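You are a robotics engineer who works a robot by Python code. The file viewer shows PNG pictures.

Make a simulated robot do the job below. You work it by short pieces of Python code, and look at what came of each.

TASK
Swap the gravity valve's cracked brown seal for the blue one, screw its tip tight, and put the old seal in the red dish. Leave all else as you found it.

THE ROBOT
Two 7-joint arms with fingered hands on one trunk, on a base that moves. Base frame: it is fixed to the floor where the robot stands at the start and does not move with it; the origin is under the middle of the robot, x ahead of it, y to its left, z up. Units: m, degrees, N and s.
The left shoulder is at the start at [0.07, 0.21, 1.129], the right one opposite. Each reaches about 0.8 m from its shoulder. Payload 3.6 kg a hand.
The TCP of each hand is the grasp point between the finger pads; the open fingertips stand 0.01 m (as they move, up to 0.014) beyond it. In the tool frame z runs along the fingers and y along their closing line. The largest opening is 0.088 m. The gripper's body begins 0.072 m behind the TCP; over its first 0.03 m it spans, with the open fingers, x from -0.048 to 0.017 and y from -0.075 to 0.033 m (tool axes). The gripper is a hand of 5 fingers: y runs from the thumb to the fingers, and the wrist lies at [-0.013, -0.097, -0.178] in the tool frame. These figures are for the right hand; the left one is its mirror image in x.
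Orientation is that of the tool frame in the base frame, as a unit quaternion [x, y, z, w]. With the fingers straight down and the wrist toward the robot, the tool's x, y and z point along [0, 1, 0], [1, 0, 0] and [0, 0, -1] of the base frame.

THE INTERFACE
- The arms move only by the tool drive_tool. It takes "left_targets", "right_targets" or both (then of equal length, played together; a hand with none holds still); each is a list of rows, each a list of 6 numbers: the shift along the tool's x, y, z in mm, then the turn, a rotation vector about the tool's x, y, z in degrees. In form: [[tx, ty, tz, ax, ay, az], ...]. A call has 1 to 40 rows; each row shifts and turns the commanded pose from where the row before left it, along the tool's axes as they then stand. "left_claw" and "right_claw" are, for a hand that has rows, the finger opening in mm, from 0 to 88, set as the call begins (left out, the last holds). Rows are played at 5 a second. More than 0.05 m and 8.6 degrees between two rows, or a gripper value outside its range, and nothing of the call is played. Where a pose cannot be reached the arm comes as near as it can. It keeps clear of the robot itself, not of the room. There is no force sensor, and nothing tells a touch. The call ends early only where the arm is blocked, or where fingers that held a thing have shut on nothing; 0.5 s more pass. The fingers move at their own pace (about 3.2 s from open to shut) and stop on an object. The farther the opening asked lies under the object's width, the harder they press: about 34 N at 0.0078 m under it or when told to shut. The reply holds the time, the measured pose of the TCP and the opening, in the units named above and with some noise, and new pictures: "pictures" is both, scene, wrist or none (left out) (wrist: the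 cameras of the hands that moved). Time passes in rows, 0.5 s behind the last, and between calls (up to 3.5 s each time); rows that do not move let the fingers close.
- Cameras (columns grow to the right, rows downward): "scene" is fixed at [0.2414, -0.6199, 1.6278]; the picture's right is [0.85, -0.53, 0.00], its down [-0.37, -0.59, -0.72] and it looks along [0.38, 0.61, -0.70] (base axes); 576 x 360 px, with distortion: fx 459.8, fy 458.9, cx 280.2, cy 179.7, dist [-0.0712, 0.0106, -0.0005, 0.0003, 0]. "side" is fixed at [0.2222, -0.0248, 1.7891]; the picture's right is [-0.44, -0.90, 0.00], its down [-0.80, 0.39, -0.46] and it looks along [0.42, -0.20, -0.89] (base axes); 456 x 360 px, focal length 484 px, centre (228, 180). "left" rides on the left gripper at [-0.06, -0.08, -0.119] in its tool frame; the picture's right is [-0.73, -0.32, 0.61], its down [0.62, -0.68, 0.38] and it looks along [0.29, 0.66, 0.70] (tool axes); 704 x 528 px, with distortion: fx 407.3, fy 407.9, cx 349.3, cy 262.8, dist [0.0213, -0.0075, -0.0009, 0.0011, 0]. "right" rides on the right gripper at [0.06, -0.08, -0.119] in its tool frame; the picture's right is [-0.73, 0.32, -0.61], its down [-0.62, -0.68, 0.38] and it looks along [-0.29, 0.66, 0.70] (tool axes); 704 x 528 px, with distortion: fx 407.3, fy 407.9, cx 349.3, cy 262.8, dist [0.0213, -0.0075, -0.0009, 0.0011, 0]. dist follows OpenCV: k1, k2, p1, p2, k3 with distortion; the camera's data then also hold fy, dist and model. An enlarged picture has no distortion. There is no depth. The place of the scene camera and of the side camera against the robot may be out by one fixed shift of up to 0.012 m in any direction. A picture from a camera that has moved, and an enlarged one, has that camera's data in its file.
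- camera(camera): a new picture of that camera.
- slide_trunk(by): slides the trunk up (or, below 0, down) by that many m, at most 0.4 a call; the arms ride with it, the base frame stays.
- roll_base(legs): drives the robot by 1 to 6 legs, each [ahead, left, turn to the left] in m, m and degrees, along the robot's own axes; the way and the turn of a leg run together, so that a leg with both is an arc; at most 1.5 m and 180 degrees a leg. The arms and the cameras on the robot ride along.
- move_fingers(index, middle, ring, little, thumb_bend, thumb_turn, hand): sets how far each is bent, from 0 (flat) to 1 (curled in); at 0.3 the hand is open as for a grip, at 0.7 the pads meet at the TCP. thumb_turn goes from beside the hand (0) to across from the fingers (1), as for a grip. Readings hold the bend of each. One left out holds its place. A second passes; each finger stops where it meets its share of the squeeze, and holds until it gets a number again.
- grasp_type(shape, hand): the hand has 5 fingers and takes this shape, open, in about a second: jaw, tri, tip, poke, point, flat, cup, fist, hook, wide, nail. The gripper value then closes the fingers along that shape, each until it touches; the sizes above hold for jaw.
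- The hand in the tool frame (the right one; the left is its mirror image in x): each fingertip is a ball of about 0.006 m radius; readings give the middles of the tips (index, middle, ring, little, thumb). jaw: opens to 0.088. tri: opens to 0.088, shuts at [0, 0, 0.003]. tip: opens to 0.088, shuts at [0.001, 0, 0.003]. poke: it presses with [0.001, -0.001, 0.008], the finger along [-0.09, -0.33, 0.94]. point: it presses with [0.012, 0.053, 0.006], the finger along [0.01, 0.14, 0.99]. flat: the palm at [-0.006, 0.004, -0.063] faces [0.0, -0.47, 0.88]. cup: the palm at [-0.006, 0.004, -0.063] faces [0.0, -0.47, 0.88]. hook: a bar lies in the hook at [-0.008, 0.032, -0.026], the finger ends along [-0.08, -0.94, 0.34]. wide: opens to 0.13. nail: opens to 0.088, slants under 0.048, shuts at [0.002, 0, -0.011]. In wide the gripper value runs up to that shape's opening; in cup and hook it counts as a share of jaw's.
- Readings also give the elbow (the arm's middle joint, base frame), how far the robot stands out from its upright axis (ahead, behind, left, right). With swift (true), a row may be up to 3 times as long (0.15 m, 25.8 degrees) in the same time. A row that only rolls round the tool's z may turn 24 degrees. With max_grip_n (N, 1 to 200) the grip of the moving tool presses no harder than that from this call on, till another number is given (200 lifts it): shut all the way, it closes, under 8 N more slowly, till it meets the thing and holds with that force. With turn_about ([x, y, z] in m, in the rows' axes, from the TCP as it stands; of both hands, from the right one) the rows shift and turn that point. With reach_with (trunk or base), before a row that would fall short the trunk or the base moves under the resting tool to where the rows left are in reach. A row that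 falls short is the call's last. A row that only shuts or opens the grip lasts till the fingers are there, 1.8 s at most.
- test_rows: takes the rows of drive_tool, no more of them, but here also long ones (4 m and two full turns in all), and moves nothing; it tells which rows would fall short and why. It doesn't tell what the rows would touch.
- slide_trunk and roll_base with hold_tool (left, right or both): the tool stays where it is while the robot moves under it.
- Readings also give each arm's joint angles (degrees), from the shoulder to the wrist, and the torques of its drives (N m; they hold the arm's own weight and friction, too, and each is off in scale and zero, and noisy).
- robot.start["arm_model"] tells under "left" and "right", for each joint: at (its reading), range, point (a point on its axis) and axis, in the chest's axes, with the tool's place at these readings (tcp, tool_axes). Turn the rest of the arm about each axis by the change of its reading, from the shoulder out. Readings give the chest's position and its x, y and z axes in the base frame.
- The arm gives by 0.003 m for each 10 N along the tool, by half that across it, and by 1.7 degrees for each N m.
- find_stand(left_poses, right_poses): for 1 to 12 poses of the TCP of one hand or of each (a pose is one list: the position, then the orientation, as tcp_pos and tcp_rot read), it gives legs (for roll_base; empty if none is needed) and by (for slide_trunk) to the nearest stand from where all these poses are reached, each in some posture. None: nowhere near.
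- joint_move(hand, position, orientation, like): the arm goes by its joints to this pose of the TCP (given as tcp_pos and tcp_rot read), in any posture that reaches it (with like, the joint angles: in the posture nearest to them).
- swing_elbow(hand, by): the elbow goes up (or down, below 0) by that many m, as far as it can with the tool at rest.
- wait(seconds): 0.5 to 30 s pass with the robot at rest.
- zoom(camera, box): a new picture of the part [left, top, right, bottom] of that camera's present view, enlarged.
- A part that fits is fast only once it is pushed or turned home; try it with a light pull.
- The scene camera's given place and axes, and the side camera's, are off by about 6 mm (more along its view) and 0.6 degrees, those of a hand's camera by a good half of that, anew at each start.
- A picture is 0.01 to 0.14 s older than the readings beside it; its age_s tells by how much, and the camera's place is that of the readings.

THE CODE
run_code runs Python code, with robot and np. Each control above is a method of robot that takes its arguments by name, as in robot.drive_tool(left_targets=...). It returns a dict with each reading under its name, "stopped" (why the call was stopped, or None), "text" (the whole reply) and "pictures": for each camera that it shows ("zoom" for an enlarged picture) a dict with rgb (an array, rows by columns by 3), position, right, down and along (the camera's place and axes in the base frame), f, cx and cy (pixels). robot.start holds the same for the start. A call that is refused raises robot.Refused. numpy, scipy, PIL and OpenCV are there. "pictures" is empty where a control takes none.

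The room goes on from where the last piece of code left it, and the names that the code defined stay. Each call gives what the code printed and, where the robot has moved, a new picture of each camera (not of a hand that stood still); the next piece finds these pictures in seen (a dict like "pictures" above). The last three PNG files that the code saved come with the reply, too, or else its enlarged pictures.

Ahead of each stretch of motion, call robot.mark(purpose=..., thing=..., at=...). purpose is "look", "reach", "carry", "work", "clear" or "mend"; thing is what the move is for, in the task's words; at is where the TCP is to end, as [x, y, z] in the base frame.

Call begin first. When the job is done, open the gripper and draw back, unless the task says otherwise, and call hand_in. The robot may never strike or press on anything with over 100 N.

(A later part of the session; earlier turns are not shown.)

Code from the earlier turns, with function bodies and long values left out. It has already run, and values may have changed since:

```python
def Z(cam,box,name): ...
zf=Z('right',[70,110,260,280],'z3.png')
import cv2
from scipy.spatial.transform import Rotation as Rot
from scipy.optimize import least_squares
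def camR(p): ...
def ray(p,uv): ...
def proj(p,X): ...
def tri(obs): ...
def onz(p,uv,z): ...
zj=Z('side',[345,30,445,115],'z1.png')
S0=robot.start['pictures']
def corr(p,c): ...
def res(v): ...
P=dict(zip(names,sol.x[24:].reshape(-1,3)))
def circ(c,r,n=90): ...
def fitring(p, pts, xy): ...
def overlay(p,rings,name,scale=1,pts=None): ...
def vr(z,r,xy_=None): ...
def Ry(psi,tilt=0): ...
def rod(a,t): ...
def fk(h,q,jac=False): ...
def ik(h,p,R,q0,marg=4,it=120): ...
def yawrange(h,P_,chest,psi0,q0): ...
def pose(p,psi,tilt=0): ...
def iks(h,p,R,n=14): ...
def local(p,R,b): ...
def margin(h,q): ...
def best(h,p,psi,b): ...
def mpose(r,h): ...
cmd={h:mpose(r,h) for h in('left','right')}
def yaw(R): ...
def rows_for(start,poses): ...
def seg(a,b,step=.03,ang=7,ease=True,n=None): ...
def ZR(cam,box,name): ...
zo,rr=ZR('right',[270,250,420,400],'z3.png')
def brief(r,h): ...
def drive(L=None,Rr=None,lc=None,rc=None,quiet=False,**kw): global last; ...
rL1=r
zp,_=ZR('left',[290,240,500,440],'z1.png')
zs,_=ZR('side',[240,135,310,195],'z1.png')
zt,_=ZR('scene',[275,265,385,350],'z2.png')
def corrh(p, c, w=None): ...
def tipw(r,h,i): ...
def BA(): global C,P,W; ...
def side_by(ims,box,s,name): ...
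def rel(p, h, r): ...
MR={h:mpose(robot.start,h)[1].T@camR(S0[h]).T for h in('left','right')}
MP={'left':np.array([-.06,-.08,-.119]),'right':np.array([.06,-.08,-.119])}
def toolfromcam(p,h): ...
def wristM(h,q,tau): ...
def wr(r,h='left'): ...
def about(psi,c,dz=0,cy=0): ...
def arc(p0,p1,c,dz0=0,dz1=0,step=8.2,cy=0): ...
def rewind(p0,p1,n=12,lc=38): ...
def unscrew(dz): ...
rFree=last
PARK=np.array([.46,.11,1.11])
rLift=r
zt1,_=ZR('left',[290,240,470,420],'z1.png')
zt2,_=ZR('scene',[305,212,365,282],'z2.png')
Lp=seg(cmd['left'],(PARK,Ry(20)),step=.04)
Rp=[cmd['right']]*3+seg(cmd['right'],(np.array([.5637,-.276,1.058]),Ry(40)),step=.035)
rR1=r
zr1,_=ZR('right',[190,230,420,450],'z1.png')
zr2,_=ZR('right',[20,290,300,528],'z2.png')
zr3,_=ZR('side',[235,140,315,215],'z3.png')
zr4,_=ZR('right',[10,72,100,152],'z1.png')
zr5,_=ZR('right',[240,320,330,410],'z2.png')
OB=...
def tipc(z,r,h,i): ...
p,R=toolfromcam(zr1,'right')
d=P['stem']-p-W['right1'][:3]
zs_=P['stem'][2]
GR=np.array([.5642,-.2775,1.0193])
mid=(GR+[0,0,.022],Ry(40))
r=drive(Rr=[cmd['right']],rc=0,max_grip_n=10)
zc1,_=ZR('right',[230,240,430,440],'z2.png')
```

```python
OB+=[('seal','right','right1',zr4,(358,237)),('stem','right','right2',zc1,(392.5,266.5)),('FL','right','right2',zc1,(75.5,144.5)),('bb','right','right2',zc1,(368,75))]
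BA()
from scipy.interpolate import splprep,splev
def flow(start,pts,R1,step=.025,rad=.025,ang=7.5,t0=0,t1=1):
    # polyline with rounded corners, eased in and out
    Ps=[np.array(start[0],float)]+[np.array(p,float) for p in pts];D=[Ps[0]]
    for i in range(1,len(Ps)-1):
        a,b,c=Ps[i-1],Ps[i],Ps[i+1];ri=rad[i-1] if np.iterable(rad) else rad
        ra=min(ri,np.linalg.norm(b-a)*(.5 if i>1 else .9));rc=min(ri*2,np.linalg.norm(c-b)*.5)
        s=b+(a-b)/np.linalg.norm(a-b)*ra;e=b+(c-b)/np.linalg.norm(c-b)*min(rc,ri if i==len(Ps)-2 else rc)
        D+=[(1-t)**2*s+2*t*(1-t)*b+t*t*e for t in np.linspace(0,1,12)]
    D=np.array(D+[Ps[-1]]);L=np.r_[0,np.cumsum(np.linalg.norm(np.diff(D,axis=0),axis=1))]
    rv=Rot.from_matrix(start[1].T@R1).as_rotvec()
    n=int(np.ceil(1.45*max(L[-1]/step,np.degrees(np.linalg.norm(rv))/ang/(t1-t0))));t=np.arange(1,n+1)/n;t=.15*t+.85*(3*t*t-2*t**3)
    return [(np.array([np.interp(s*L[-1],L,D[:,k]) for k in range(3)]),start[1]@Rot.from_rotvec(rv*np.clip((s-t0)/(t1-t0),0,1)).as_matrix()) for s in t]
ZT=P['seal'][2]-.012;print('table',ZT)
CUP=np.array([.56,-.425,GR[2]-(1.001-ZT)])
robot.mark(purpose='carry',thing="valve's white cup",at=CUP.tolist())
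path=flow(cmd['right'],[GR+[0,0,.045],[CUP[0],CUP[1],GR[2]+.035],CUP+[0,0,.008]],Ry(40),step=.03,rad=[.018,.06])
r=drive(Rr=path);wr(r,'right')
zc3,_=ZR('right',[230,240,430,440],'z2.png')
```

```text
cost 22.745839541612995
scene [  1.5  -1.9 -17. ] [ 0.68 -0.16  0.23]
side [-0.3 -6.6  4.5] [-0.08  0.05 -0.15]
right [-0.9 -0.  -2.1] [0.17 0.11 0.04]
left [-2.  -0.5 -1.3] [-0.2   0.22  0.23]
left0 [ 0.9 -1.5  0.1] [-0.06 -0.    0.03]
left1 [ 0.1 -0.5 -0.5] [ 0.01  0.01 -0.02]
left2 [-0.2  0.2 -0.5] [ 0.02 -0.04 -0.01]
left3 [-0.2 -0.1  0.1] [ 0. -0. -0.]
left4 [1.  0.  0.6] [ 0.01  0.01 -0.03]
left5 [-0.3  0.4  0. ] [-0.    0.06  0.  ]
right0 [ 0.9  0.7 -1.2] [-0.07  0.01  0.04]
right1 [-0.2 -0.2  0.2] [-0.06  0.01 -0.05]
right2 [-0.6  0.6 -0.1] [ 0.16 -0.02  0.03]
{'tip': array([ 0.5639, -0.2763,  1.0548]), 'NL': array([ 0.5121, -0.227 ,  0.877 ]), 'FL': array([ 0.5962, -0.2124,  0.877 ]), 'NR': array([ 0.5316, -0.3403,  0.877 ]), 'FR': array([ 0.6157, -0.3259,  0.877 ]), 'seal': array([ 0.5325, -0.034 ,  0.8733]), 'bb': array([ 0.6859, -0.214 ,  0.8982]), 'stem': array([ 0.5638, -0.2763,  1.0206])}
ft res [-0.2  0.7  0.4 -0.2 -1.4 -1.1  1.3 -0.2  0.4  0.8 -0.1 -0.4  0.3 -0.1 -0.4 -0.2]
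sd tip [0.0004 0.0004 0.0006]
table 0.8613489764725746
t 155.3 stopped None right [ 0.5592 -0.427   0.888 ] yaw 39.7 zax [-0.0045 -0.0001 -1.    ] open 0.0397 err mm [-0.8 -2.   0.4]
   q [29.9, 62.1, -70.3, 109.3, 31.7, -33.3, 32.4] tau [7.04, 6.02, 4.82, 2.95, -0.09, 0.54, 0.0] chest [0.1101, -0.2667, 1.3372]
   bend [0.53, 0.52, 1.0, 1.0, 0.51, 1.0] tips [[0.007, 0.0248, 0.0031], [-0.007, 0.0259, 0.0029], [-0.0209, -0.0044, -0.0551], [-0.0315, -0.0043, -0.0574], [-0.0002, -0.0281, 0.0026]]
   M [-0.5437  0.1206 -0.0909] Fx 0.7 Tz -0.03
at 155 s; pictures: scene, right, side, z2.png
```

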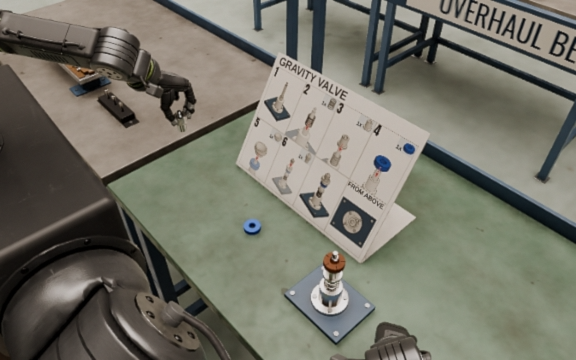

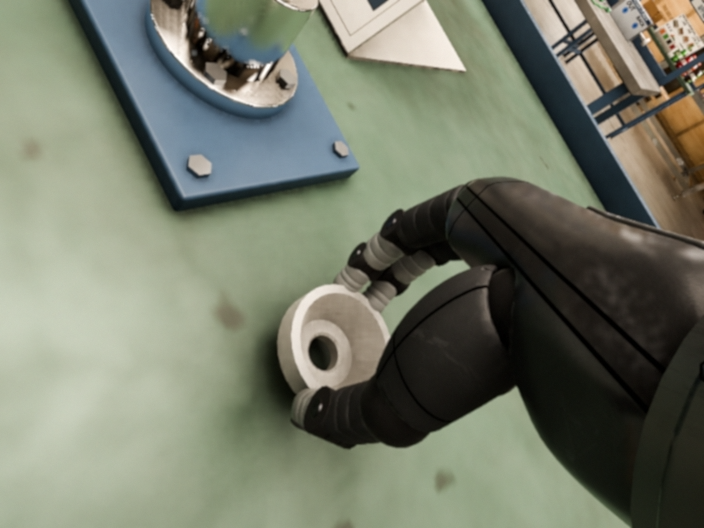

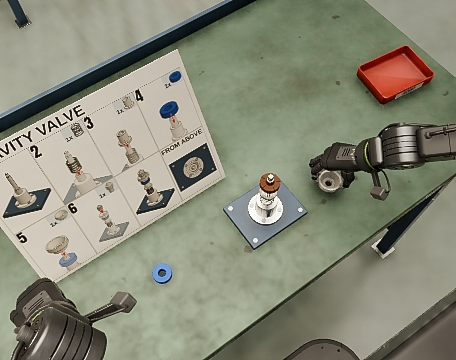

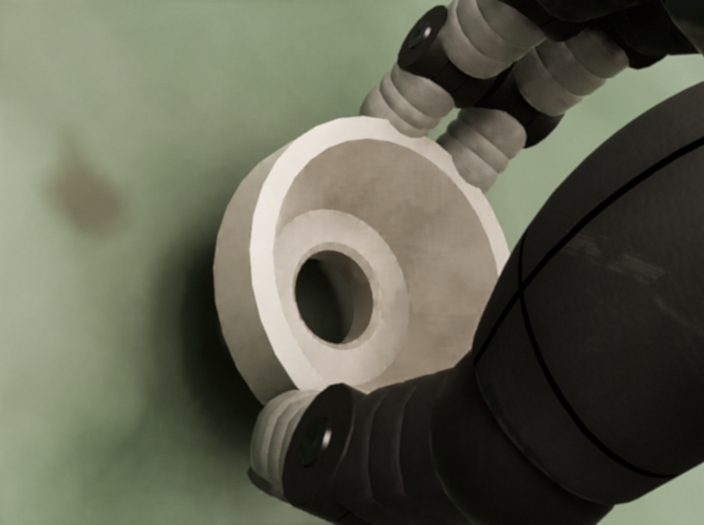

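```python
zc4,_=ZR('right',[150,110,370,230],'z1.png')
zb_sc,_=ZR('scene',[310,240,360,290],'z2.png')
zb_si,_=ZR('side',[245,160,295,210],'z3.png')
```

```text
at 155 s; pictures: z1.png, z2.png, z3.png
```

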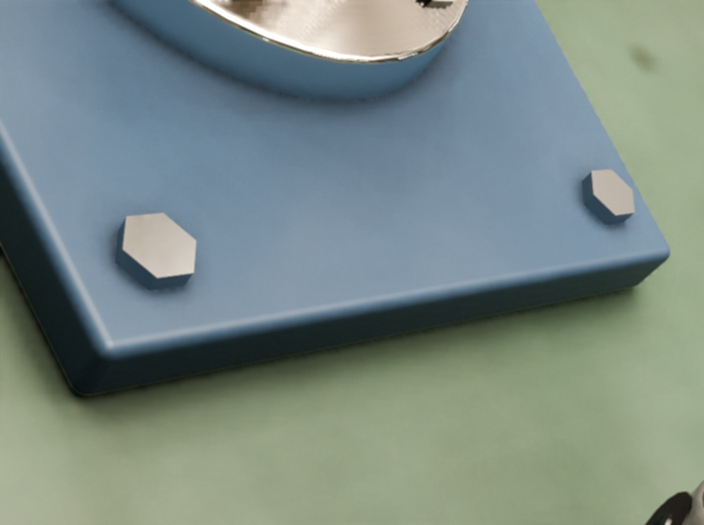

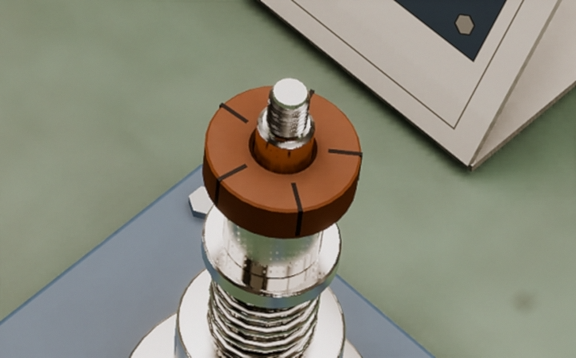

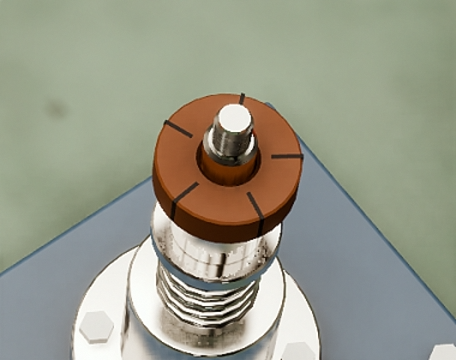

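```python
P['pc']=np.array([.523,-.352,.861])
OB+=[('NR','right','right3',zc4,(159.5,245.5)),('FR','right','right3',zc4,(613,192)),('pc','right','right3',zc4,(81,396)),('pc','scene',None,zt,(311,336)),('pc','right','right0',zf,(491,505))]
BA()
p,R=toolfromcam(zc4,'right');p2,R2=toolfromcam(zc1,'right')
print('drop so far',(p2+W['right2'][:3]-p-W['right3'][:3]))
xy=P['stem'][:2]
q=corrh(zb_sc,C['scene'])
overlay(q,[vr(1.0010,.0183),vr(.9895,.0188),vr(1.001,.0083),vr(1.0087,.007)],'z1.png',2)
print(fitring(q,[(221,103),(361,153),(300,211),(218,180)],xy))
```

```text
cost 25.53234167202662
scene [  1.5  -2.2 -19.5] [ 0.66 -0.18  0.2 ]
side [-0.  -7.   2.7] [-0.1   0.03 -0.2 ]
right [-1.  -0.2 -2.7] [ 0.18  0.1  -0.  ]
left [-1.9 -0.6 -1.7] [-0.22  0.21  0.2 ]
left0 [ 0.5 -1.1  0.1] [-0.05 -0.    0.03]
left1 [ 0.1 -0.5 -0.4] [-0.    0.01 -0.02]
left2 [-0.1  0.  -0.5] [-0.   -0.05 -0.01]
left3 [-0.1 -0.1  0.1] [ 0. -0. -0.]
left4 [ 1.2 -0.2  0.5] [-0.    0.01 -0.03]
left5 [-0.2  0.2 -0. ] [-0.02  0.06 -0.  ]
right0 [ 0.8 -0.1 -1.2] [-0.07  0.    0.04]
right1 [ 0.  -0.4  0.1] [-0.07 -0.01 -0.06]
right2 [-0.5  0.4 -0.2] [ 0.14 -0.03  0.02]
right3 [-0.7  1.2  0.2] [0.02 0.03 0.03]
{'tip': array([ 0.564 , -0.2765,  1.0546]), 'NL': array([ 0.5121, -0.2271,  0.8762]), 'FL': array([ 0.5964, -0.2124,  0.8762]), 'NR': array([ 0.5317, -0.3408,  0.8762]), 'FR': array([ 0.6161, -0.3263,  0.8762]), 'seal': array([ 0.5324, -0.0336,  0.8727]), 'bb': array([ 0.6864, -0.214 ,  0.8974]), 'stem': array([ 0.5639, -0.2765,  1.0203]), 'pc': array([ 0.5226, -0.3542,  0.8626])}
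ft res [-0.2  0.8  0.4 -0.3 -1.3 -1.1  1.2 -0.2  0.6  1.1  0.  -0.2  0.4 -0.2 -0.5 -0.3]
sd tip [0.0003 0.0003 0.0006]
drop so far [0.0048 0.1489 0.1301]
(array([0.9987, 0.0191]), array([ 0.11, -0.18, -0.01,  0.08]))
at 155 s; pictures: z1.png
```

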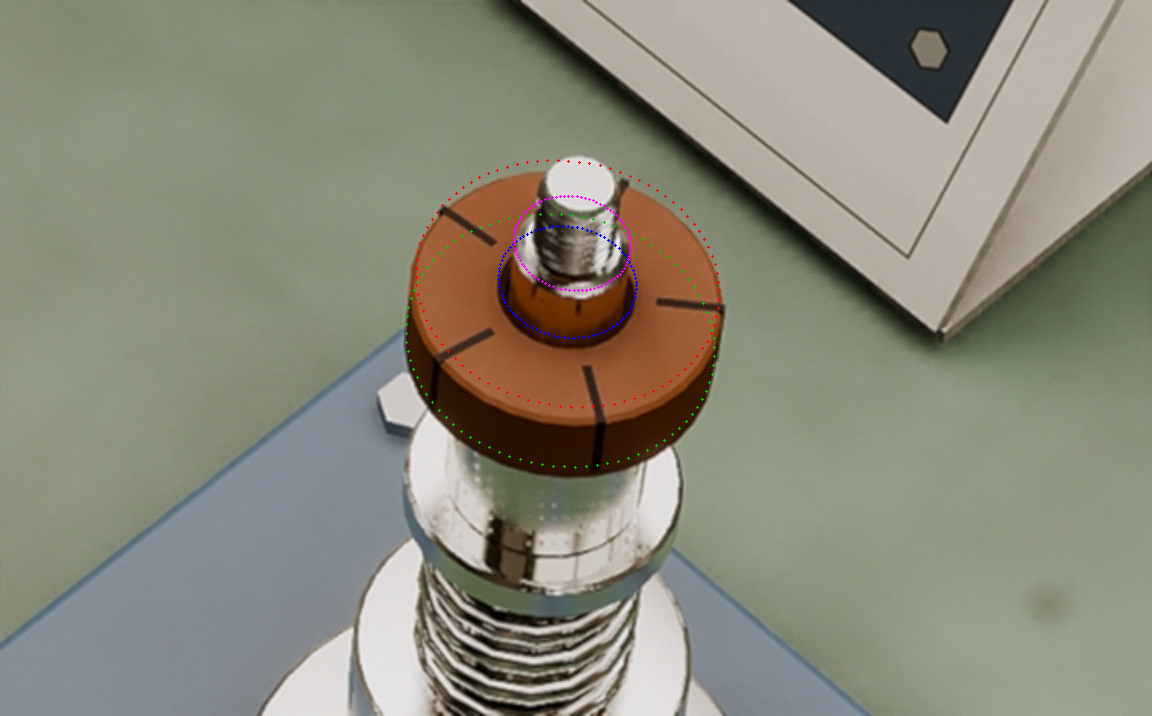

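```python
CUP=cmd['right'][0]-[0,0,.0078]
r=drive(Rr=seg(cmd['right'],(CUP,Ry(40)),n=3));wr(r,'right')
zc5,_=ZR('right',[230,240,430,440],'z2.png');rCupDown=r
```

```text
t 156.2 stopped None right [ 0.5599 -0.4261  0.8812] yaw 39.7 zax [-0.0009 -0.0018 -1.    ] open 0.0397 err mm [-0.1 -1.1  1.4]
   q [29.3, 61.4, -70.4, 108.1, 31.0, -32.6, 32.5] tau [5.75, 6.03, 4.23, 2.79, -0.06, 0.46, 0.0] chest [0.1101, -0.2667, 1.3372]
   bend [0.52, 0.52, 1.0, 1.0, 0.52, 1.0] tips [[0.0082, 0.0247, 0.0032], [-0.007, 0.0259, 0.0029], [-0.0206, -0.0052, -0.0545], [-0.0316, -0.0046, -0.0585], [-0.0002, -0.0281, 0.0026]]
   M [-0.4478  0.1224 -0.0922] Fx 0.7 Tz -0.03
at 156 s; pictures: scene, right, side, z2.png
```

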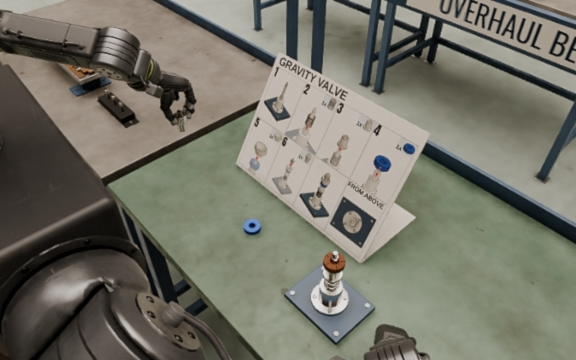

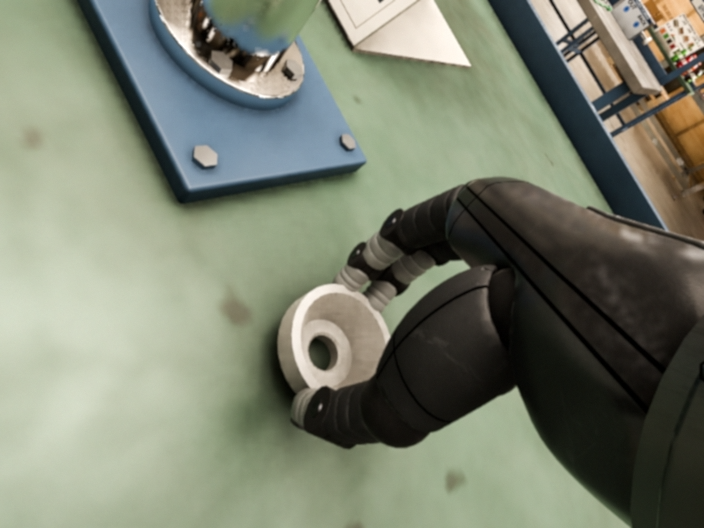

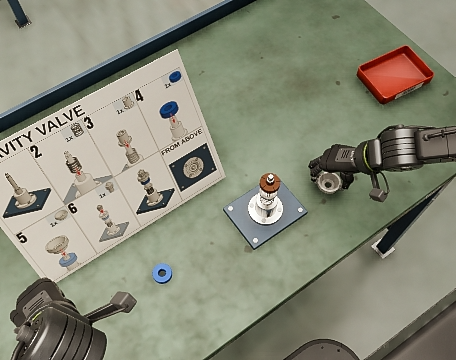

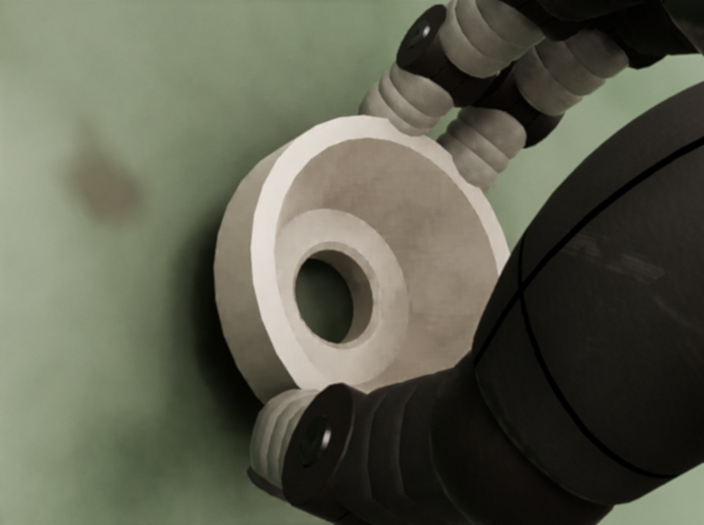

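```python
robot.mark(purpose='clear',thing="valve's white cup",at=CUP.tolist())
r=drive(Rr=[cmd['right']],rc=57,quiet=True)
zc6,_=ZR('right',[230,240,430,440],'z1.png')
GS=np.array([GR[0],GR[1],.9968])
robot.mark(purpose='reach',thing="cracked brown seal",at=GS.tolist())
path=flow(cmd['right'],[[CUP[0],CUP[1]+.005,1.045],[GS[0],GS[1],1.055],GS],Ry(40),step=.035,rad=[.06,.02])
r=drive(Rr=path);wr(r,'right');rS0=r
zs0,_=ZR('right',[230,240,430,440],'z2.png')
zs0s,_=ZR('side',[240,150,305,210],'z3.png')
```

```text
t 161.3 stopped None right [ 0.5645 -0.2751  0.9973] yaw 39.7 zax [-0.0035 -0.0028 -1.    ] open 0.0572 err mm [0.3 2.4 0.5]
   q [45.2, 43.3, -70.6, 119.7, 32.0, -65.1, 42.9] tau [8.75, 1.82, 5.02, 3.31, -0.32, 0.51, 0.07] chest [0.1112, -0.267, 1.3386]
   bend [0.44, 0.44, 0.95, 0.96, 0.44, 0.99] tips [[0.0083, 0.0343, 0.0025], [-0.0069, 0.0345, 0.0034], [-0.0215, -0.0066, -0.046], [-0.0302, -0.0072, -0.0516], [-0.0003, -0.0359, 0.0019]]
   M [-0.6358  0.094   0.0168] Fx 0.5 Tz 0.07
at 161 s; pictures: scene, right, side, z1.png, z2.png, z3.png
```

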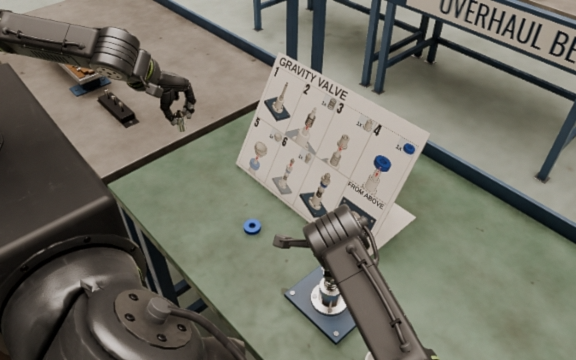

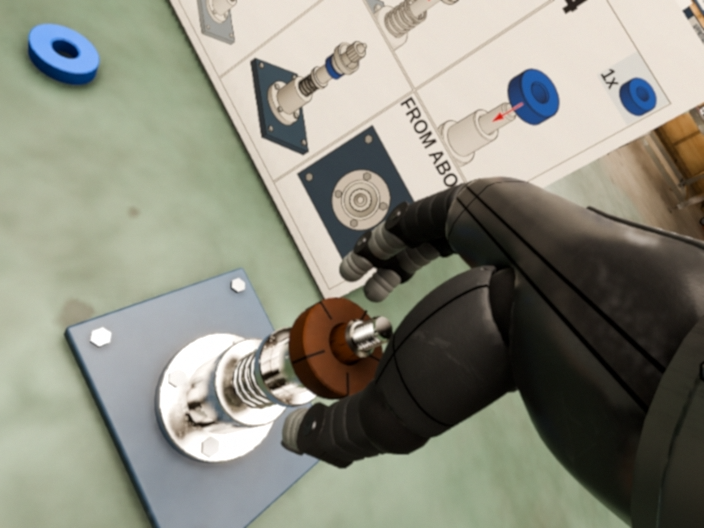

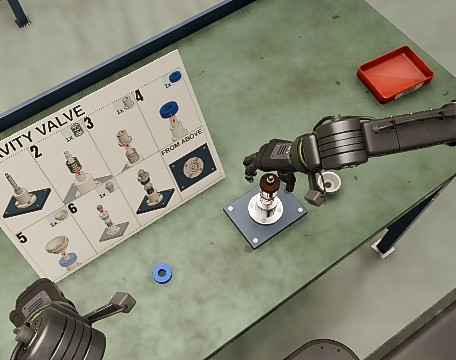

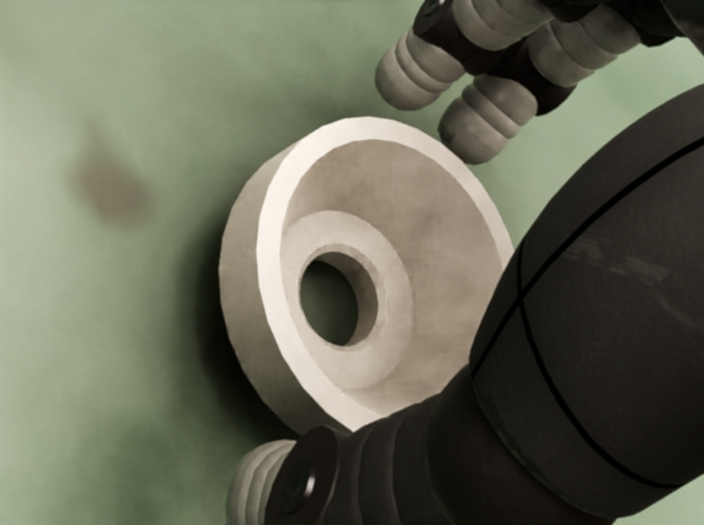

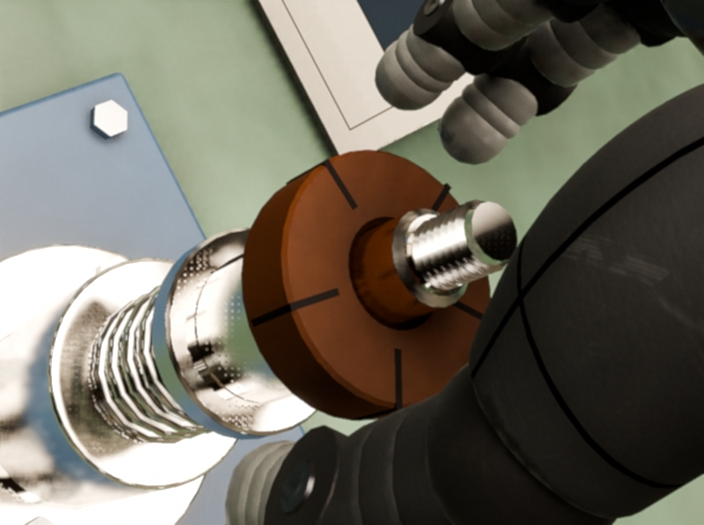

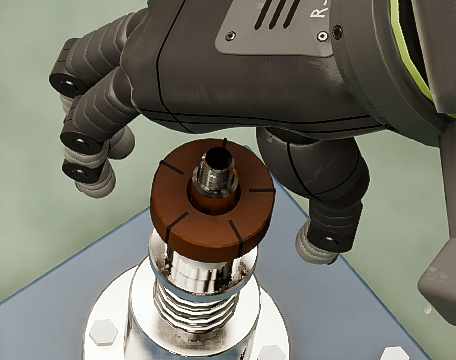

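```python
r=drive(Rr=[cmd['right']],rc=0,max_grip_n=10);wr(r,'right');rS1=r
zs1,_=ZR('right',[230,240,430,440],'z2.png')
qo=corrh(zo,C['right']);qj=corrh(zj,C['side'])
print(tri([(qo,(190,265)),(qj,(186,288))]),tri([(qo,(321,66)),(qj,(76,152))]),tri([(qo,(151,298)),(qj,(179,316))]))
cs=np.array([onz(qj,uv,.892) for uv in [(76,152),(280,64),(397,188),(186,288)]]);print(cs,cs.mean(0))
DISH=np.r_[cs.mean(0)[:2]+[0,.005],.8755]
path=flow(cmd['right'],[GS+[0,0,.065],[DISH[0],DISH[1],.98],DISH+[0,0,.012]],Ry(-50),step=.04,rad=[.022,.06],t0=.1,t1=.88,ang=8.3)
print(len(path),robot.test_rows(right_targets=rows_for(cmd['right'],path+[(DISH-[0,0,.004],Ry(-50))]))['text'])
```

```text
t 163.4 stopped None right [ 0.5645 -0.275   0.9973] yaw 39.7 zax [-0.0045 -0.0001 -1.    ] open 0.0303 err mm [0.3 2.5 0.5]
   q [45.2, 43.3, -70.6, 119.7, 32.0, -65.1, 43.0] tau [9.25, 2.45, 5.03, 3.49, -0.23, 0.33, 0.03] chest [0.1113, -0.267, 1.3386]
   bend [0.57, 0.56, 0.99, 0.99, 0.55, 1.0] tips [[0.0071, 0.0202, 0.0036], [-0.0075, 0.021, 0.0032], [-0.0211, -0.0059, -0.0509], [-0.0306, -0.0064, -0.0557], [0.0014, -0.0229, 0.0019]]
   M [-0.4238  0.0415  0.0062] Fx 0.2 Tz 0.03
(array([ 0.6891, -0.6534,  0.8887]), [np.float64(0.3), np.float64(0.3)]) (array([ 0.7941, -0.6502,  0.8876]), [np.float64(2.0), np.float64(2.0)]) (array([ 0.6871, -0.6564,  0.863 ]), [np.float64(0.3), np.float64(0.3)])
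[[ 0.7934 -0.6489  0.892 ]
 [ 0.798  -0.7915  0.892 ]
 [ 0.694  -0.7968  0.892 ]
 [ 0.6871 -0.6509  0.892 ]] [ 0.7431 -0.722   0.892 ]
23 every row is in reach
right fingertips at the last pose, as now bent (base frame): [[0.761, -0.727, 0.869], [0.75, -0.737, 0.87], [0.723, -0.725, 0.924], [0.715, -0.73, 0.929], [0.728, -0.698, 0.871]]
at 163 s; pictures: scene, right, side, z2.png
```

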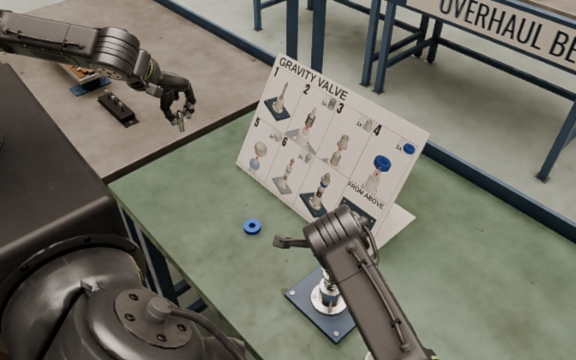

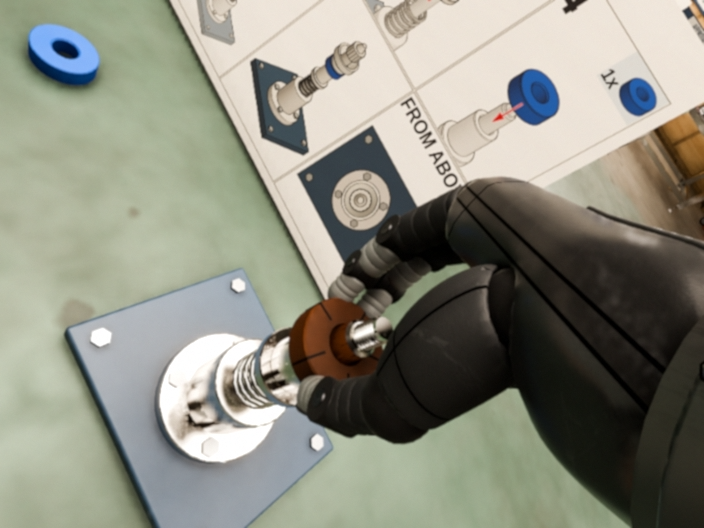

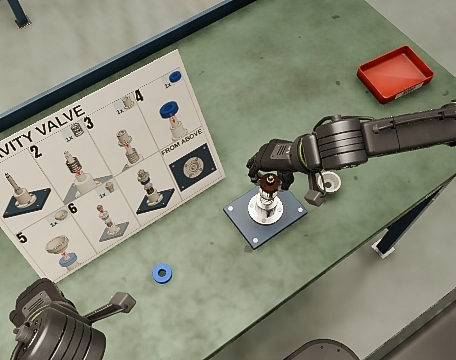

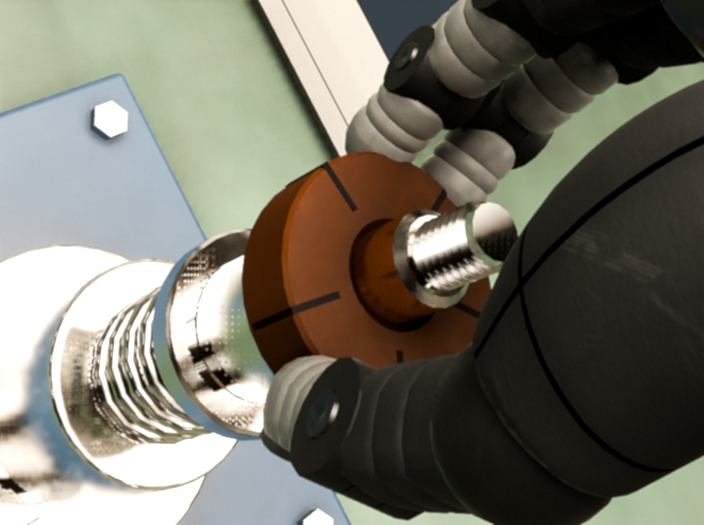

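```python
robot.mark(purpose='carry',thing="cracked brown seal",at=DISH.tolist())
r=drive(Rr=seg(cmd['right'],(GS+[0,0,.042],Ry(40)),n=7));wr(r,'right');rS2=r
zs2,_=ZR('right',[230,240,430,440],'z1.png')
if not r['stopped'] and .026<r['right_opening']<.035:
    path=flow(cmd['right'],[GS+[0.012,-.03,.062],[DISH[0],DISH[1],.97],DISH+[0,0,.008]],Ry(-50),step=.04,rad=[.025,.06],t0=.0,t1=.88,ang=8.3)
    r=drive(Rr=path);wr(r,'right')
    zs3,_=ZR('right',[230,240,430,440],'z2.png')
    zs3s,_=ZR('side',[345,30,445,115],'z3.png')
```

```text
t 165.2 stopped None right [ 0.562  -0.2763  1.0402] yaw 39.7 zax [-0.0035 -0.0028 -1.    ] open 0.0298 err mm [-2.2  1.2  1.4]
   q [48.9, 43.9, -67.9, 123.8, 37.1, -70.5, 42.9] tau [9.9, 1.69, 5.38, 3.05, -0.17, 0.35, 0.01] chest [0.1112, -0.2672, 1.3386]
   bend [0.58, 0.57, 1.0, 1.0, 0.55, 1.0] tips [[0.008, 0.0192, 0.0029], [-0.0077, 0.0204, 0.0026], [-0.0211, -0.0044, -0.0545], [-0.0306, -0.0037, -0.0593], [0.0001, -0.0245, 0.0019]]
   M [-0.3816  0.0887 -0.0543] Fx 0.5 Tz -0.01
t 169.9 stopped None right [ 0.7407 -0.7169  0.8839] yaw -49.9 zax [-0.0007  0.0019 -1.    ] open 0.0296 err mm [-2.4  0.1  0.4]
   q [42.3, 47.4, -55.6, 50.0, 29.6, -51.8, 75.6] tau [10.44, 7.13, 3.76, 1.5, -0.39, 0.26, 0.07] chest [0.1103, -0.2676, 1.3384]
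   bend [0.58, 0.57, 1.0, 1.0, 0.55, 1.0] tips [[0.0069, 0.0188, 0.0033], [-0.0074, 0.0198, 0.0042], [-0.0211, -0.0044, -0.0545], [-0.0306, -0.0037, -0.0593], [0.0016, -0.0247, 0.0033]]
   M [-0.5986  0.1337 -0.0131] Fx 0.7 Tz 0.06
at 170 s; pictures: scene, right, side, z1.png, z2.png, z3.png
```

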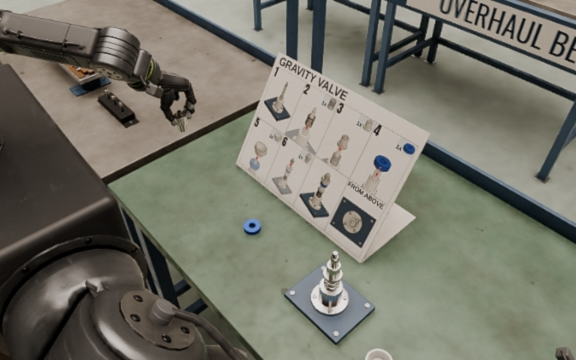

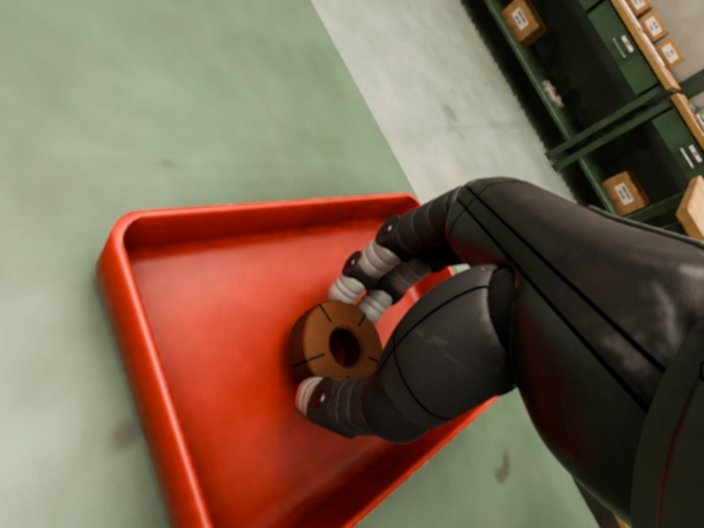

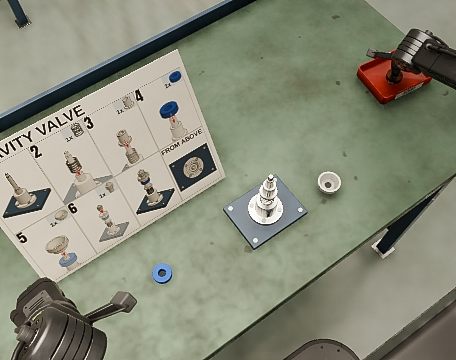

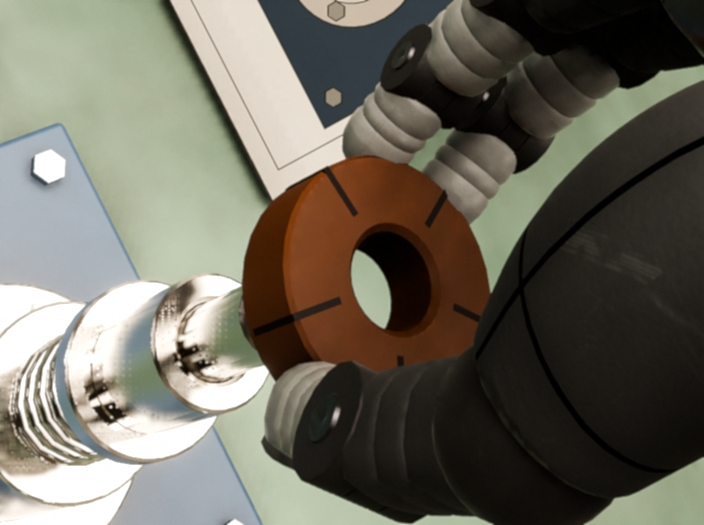

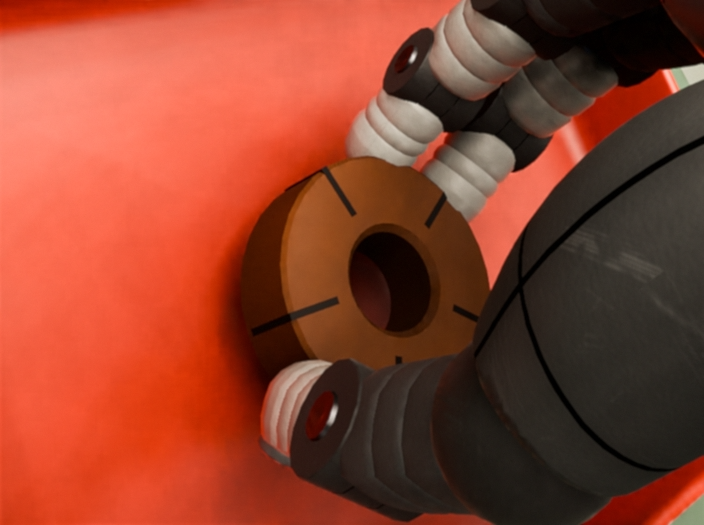

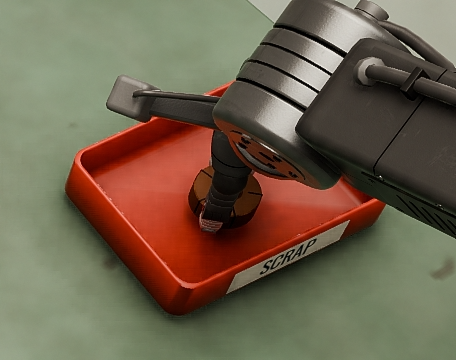

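```python
r=drive(Rr=seg(cmd['right'],(DISH-[0,0,.0003],Ry(-50)),n=3));wr(r,'right')
robot.mark(purpose='clear',thing="cracked brown seal",at=DISH.tolist())
r=drive(Rr=[cmd['right']],rc=50)
zs4,_=ZR('right',[230,240,430,440],'z2.png')
zstem,_=ZR('scene',[310,240,360,290],'z3.png')
BS=np.array([.5327,-.0348,.8722])
path=flow(cmd['right'],[[DISH[0],DISH[1],.97],[.62,-.36,1.078],[.565,-.17,1.078],[BS[0],BS[1],.97],BS+[0,0,.03]],Ry(40),step=.046,rad=[.04,.05,.04,.04],t0=.1,t1=.7,ang=8.3)
print(len(path),robot.test_rows(right_targets=rows_for(cmd['right'],path+[(BS-[0,0,.003],Ry(40))]))['text'])
```

```text
t 170.8 stopped None right [ 0.7422 -0.7167  0.8773] yaw -49.9 zax [-0.0026  0.0012 -1.    ] open 0.0296 err mm [-0.9  0.3  2.1]
   q [42.2, 46.2, -55.7, 47.9, 29.2, -50.5, 75.4] tau [10.61, 6.97, 3.72, 1.48, -0.38, 0.26, 0.03] chest [0.1104, -0.2675, 1.3384]
   bend [0.58, 0.57, 1.0, 1.0, 0.55, 1.0] tips [[0.0069, 0.0188, 0.0033], [-0.0074, 0.0198, 0.0042], [-0.0211, -0.0044, -0.0545], [-0.0306, -0.0037, -0.0593], [0.0016, -0.0247, 0.0033]]
   M [-0.566   0.1149 -0.049 ] Fx 0.6 Tz 0.01
t 172.6 stopped None right [ 0.7421 -0.7169  0.8773] yaw -49.9 zax [-0.0019 -0.0007 -1.    ] open 0.0501 err mm [-1.   0.1  2.1]
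   q [42.2, 46.2, -55.7, 47.9, 29.2, -50.5, 75.4] tau [10.8, 7.28, 3.73, 1.68, -0.31, 0.18, 0.05] chest [0.1103, -0.2676, 1.3384]
   bend [0.48, 0.48, 0.96, 0.96, 0.46, 0.99] tips [[0.0085, 0.0295, 0.0046], [-0.0074, 0.0293, 0.0031], [-0.0215, -0.0058, -0.0473], [-0.0298, -0.0067, -0.0519], [-0.0001, -0.0318, 0.0027]]
29 every row is in reach
right fingertips at the last pose, as now bent (base frame): [[0.55, -0.009, 0.867], [0.56, -0.02, 0.867], [0.541, -0.054, 0.918], [0.546, -0.062, 0.923], [0.508, -0.055, 0.868]]
at 173 s; pictures: scene, right, side, z2.png, z3.png
```

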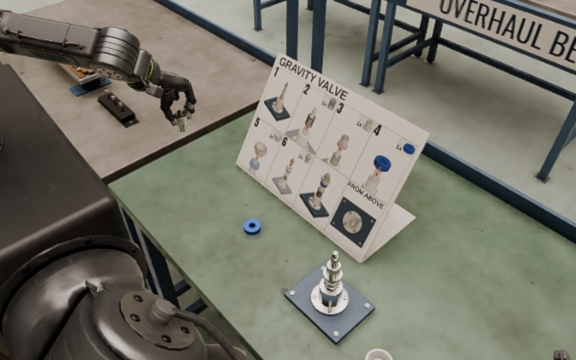

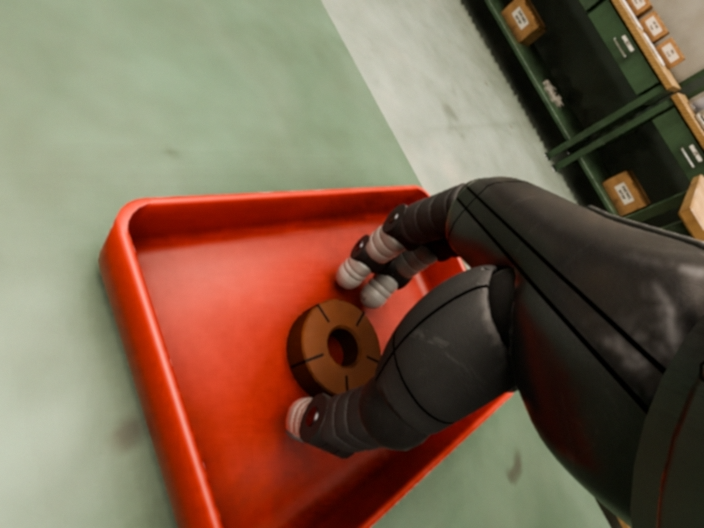

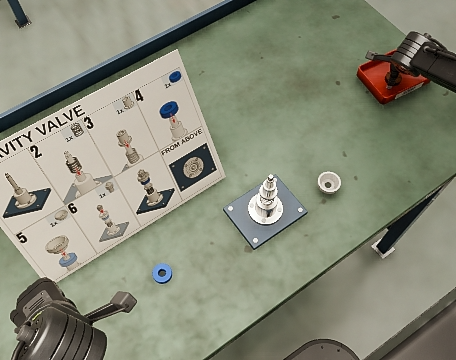

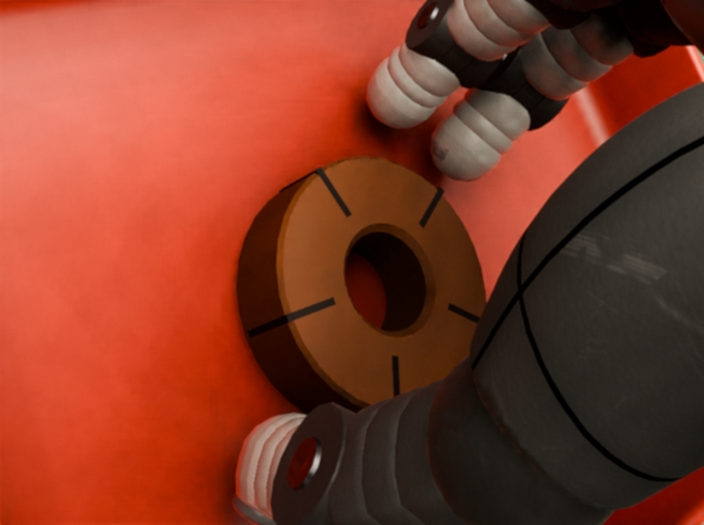

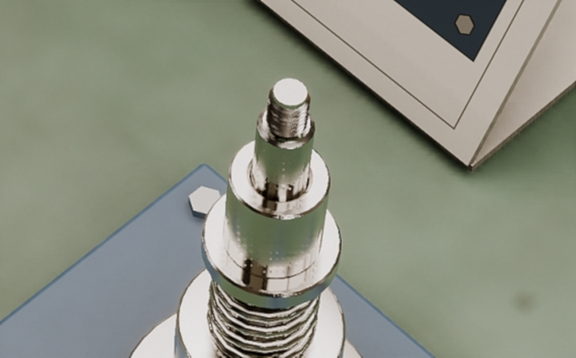

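```python
robot.mark(purpose='reach',thing="blue seal",at=BS.tolist())
r=drive(Rr=path,rc=54);wr(r,'right');rB0=r
zb0,_=ZR('right',[230,240,430,440],'z1.png')
zb0s,_=ZR('side',[125,235,195,300],'z2.png')
zb0c,_=ZR('scene',[215,180,290,250],'z3.png')
```

```text
t 179.6 stopped None right [ 0.5338 -0.0341  0.9041] yaw 39.9 zax [ 0.  0. -1.] open 0.0547 err mm [1.1 0.7 1.9]
   q [53.4, -2.1, -94.4, 75.1, 21.6, -58.0, 63.1] tau [10.83, -3.49, 4.7, 3.33, -0.39, 0.21, 0.08] chest [0.1103, -0.2653, 1.3383]
   bend [0.45, 0.46, 0.95, 0.96, 0.45, 0.99] tips [[0.0089, 0.0329, 0.0035], [-0.0076, 0.0333, 0.0039], [-0.0215, -0.0058, -0.0473], [-0.0298, -0.0067, -0.0519], [-0.0003, -0.033, 0.003]]
   M [-0.5497  0.0135  0.09  ] Fx 0.1 Tz 0.10
at 180 s; pictures: scene, right, side, z1.png, z2.png, z3.png
```

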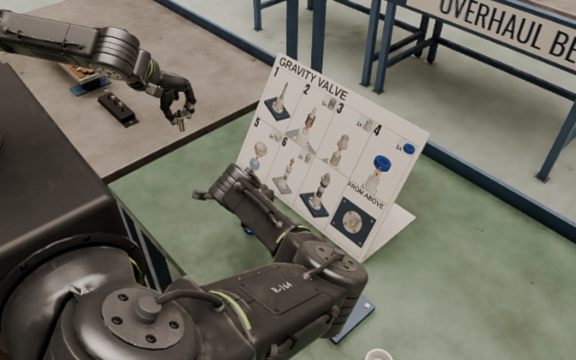

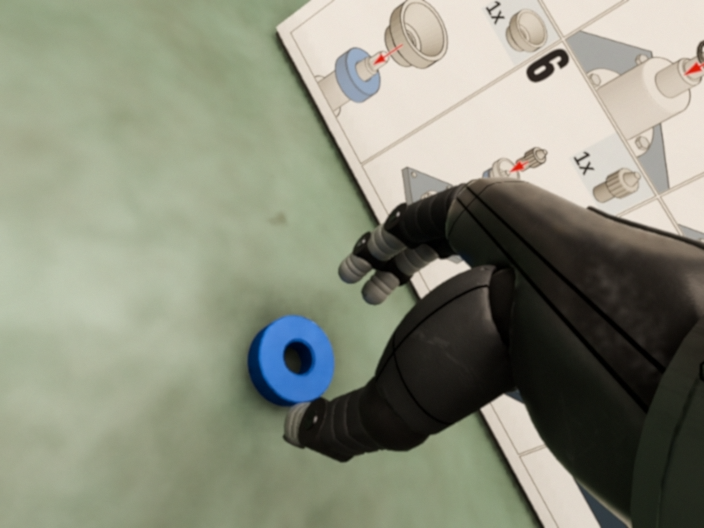

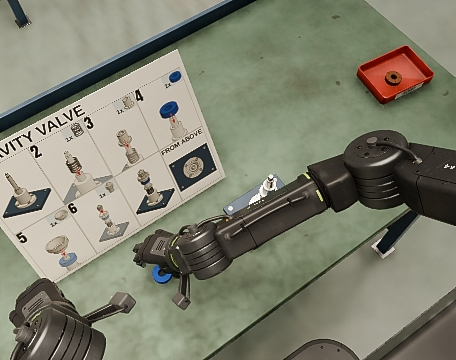

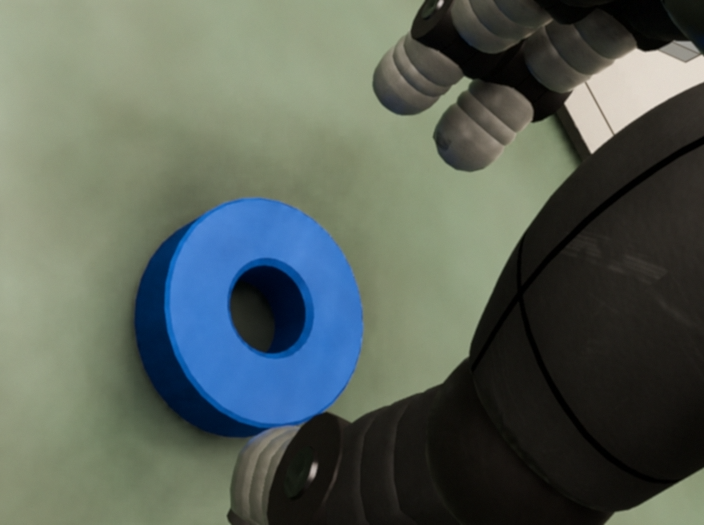

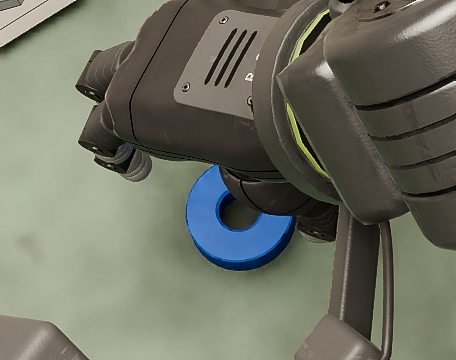

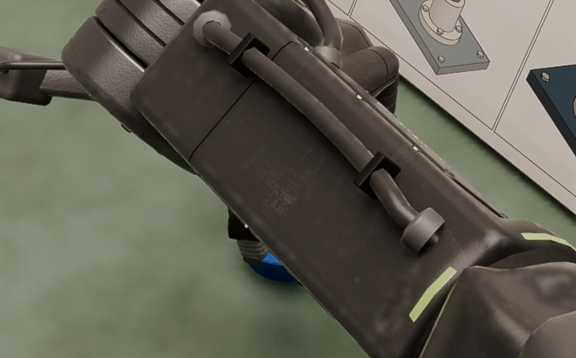

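```python
from scipy.ndimage import map_coordinates,gaussian_filter
def T(z,h):
    q=dict(z);q['position']=MP[h].copy();q['right'],q['down'],q['along']=MR[h].T
    return corrh(q,C[h])
def ring(c,tilt,dz,r,n=180):
    R=Rot.from_rotvec([tilt[0],tilt[1],0]).as_matrix();return np.array(c)+(circ([0,0,dz],r,n))@R.T
def sealsil(q,c,tilt,r,H=.012,ch=.0007):
    pts=np.vstack([proj(q,ring(c,tilt,dz,rr)) for dz,rr in((0,r-ch),(ch,r),(H-ch,r),(H,r-ch))])
    return cv2.convexHull(pts.astype(np.float32)*10)
def support(q,rings_,dirs):
    pts=np.vstack([proj(q,x) for x in rings_]);s=pts@dirs.T;i=s.argmax(0);return s.max(0),pts[i]
def sealrings(c,tilt,r,H=.012,ch=.0007): return [ring(c,tilt,dz,rr,360) for dz,rr in((0,r-ch),(ch,r),(H-ch,r),(H,r-ch))]
def bluemask(z):
    a=z['rgb'].astype(float);f=(a[...,2]-np.maximum(a[...,0],a[...,1]))/(a[...,2]+12)
    m=(f>.22).astype(np.uint8);n,l,st,ce=cv2.connectedComponentsWithStats(m);k=1+np.argmax(st[1:,4]);return (l==k).astype(np.uint8)
def brownmask(z):
    a=z['rgb'].astype(float);f=(a[...,0]-a[...,2])/(a[...,0]+12)
    m=(f>.42).astype(np.uint8);m=cv2.morphologyEx(m,cv2.MORPH_OPEN,np.ones((5,5),np.uint8));m=cv2.morphologyEx(m,cv2.MORPH_CLOSE,np.ones((13,13),np.uint8));n,l,st,ce=cv2.connectedComponentsWithStats(m);k=1+np.argmax(st[1:,4]);return (l==k).astype(np.uint8)
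def fitseal(z,m,angs,c0,r,free=(1,1,1,0,0,0)):
    q=T(z,'right');dirs=np.stack([np.cos(np.radians(angs)),np.sin(np.radians(angs))],1)
    ys,xs=np.nonzero(m);s_obs=(np.stack([xs,ys],1)@dirs.T).max(0)+.3
    free=np.array(free,bool);v0=np.r_[c0,0,0,r]
    def f(u):
        v=v0.copy();v[free]=u;return support(q,sealrings(v[:3],v[3:5],v[5]),dirs)[0]-s_obs
    s=least_squares(f,v0[free],loss='soft_l1',x_scale=np.array([1,1,1,50,50,1])[free]*1e-3);v=v0.copy();v[free]=s.x
    print('c mm',np.round(v[:3]*1000,2),'tilt',np.round(np.degrees(v[3:5]),1),'r',round(v[5]*1000,2),'rms',round(np.std(s.fun),2));return v
A_=np.r_[np.arange(110,360,6)]
for rr in(.0188,.019,.0192):
    print(rr);vb=fitseal(zs0,brownmask(zs0),np.r_[np.arange(95,300,6)],[0,0,-.003],rr)
    v=fitseal(zb0,bluemask(zb0),np.r_[np.arange(100,400,6)],[0,0,.03],rr)
OB+=[('stem','right','right4',zs0,(494.5,230)),('FL','right','right4',zs0,(110,118)),('seal','right','right5',zb0,(271.5,308))]
BA()
for z_,vw,k in((zs0,'right4','stem'),(zb0,'right5','seal')):
    p,R=toolfromcam(z_,'right');R=Rot.from_rotvec(W[vw][3:]).as_matrix()@R;d=P[k]-p-W[vw][:3];print(k,d,R.T@d)
v=fitseal(zb0,bluemask(zb0),np.r_[np.arange(100,400,6)],[0,0,.03],.019)
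overlay(T(zb0,'right'),[x[::4] for x in sealrings(v[:3],v[3:5],v[5])]+[ring(v[:3],v[3:5],0,.0083,60)],'z1.png',1.6)
```

```text
0.0188
c mm [-1.35 -0.53 -0.34] tilt [0. 0.] r 18.8 rms 0.67
c mm [ 1.38 -0.32 29.9 ] tilt [0. 0.] r 18.8 rms 0.23
0.019
c mm [-1.95  0.25  0.87] tilt [0. 0.] r 19.0 rms 0.67
c mm [ 0.8   0.45 31.37] tilt [0. 0.] r 19.0 rms 0.24
0.0192
c mm [-2.55  1.03  2.07] tilt [0. 0.] r 19.2 rms 0.67
c mm [ 0.23  1.22 32.84] tilt [0. 0.] r 19.2 rms 0.26
cost 26.16849008814297
scene [  1.8  -2.5 -20.1] [ 0.65 -0.21  0.16]
side [ 0.2 -7.   1.7] [-0.11  0.01 -0.24]
right [-1.  -0.  -2.6] [ 0.2   0.07 -0.04]
left [-2.  -0.7 -1.8] [-0.26  0.21  0.17]
left0 [ 0.2 -0.9  0.3] [-0.05  0.01  0.04]
left1 [ 0.1 -0.4 -0.3] [ 0.    0.01 -0.01]
left2 [-0.1  0.1 -0.5] [-0.   -0.05 -0.  ]
left3 [-0.  -0.1  0.1] [ 0. -0. -0.]
left4 [ 1.2 -0.1  0.4] [-0.    0.   -0.03]
left5 [-0.1  0.3 -0. ] [-0.02  0.06 -0.01]
right0 [ 0.7 -0.1 -1. ] [-0.07  0.01  0.04]
right1 [-0.  -0.3  0.1] [-0.07  0.   -0.05]
right2 [-0.5  0.5 -0.2] [ 0.15 -0.02  0.03]
right3 [-0.7  1.1  0.1] [0.02 0.03 0.03]
right4 [-0.3 -0.1 -0.3] [ 0.01 -0.01 -0.01]
right5 [ 0.4 -0.3  0.2] [-0.01 -0.01  0.01]
{'tip': array([ 0.564 , -0.2765,  1.0546]), 'NL': array([ 0.512 , -0.227 ,  0.8759]), 'FL': array([ 0.5965, -0.2123,  0.8759]), 'NR': array([ 0.5318, -0.3408,  0.8759]), 'FR': array([ 0.6162, -0.3262,  0.8759]), 'seal': array([ 0.5322, -0.0333,  0.8722]), 'bb': array([ 0.6865, -0.2137,  0.8971]), 'stem': array([ 0.564 , -0.2765,  1.0202]), 'pc': array([ 0.5227, -0.3543,  0.8623])}
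ft res [-0.2  0.7  0.4 -0.3 -1.2 -1.1  1.1 -0.2  0.6  1.   0.1 -0.3  0.5 -0.2 -0.7 -0.3]
sd tip [0.0003 0.0003 0.0006]
stem [-0.0002 -0.0015  0.0226] [-0.001  -0.0012 -0.0226]
seal [-0.0013  0.0005 -0.0298] [ 0.0012 -0.0006  0.0298]
c mm [ 0.72  0.45 31.44] tilt [0. 0.] r 19.0 rms 0.24
at 180 s; pictures: z1.png
```

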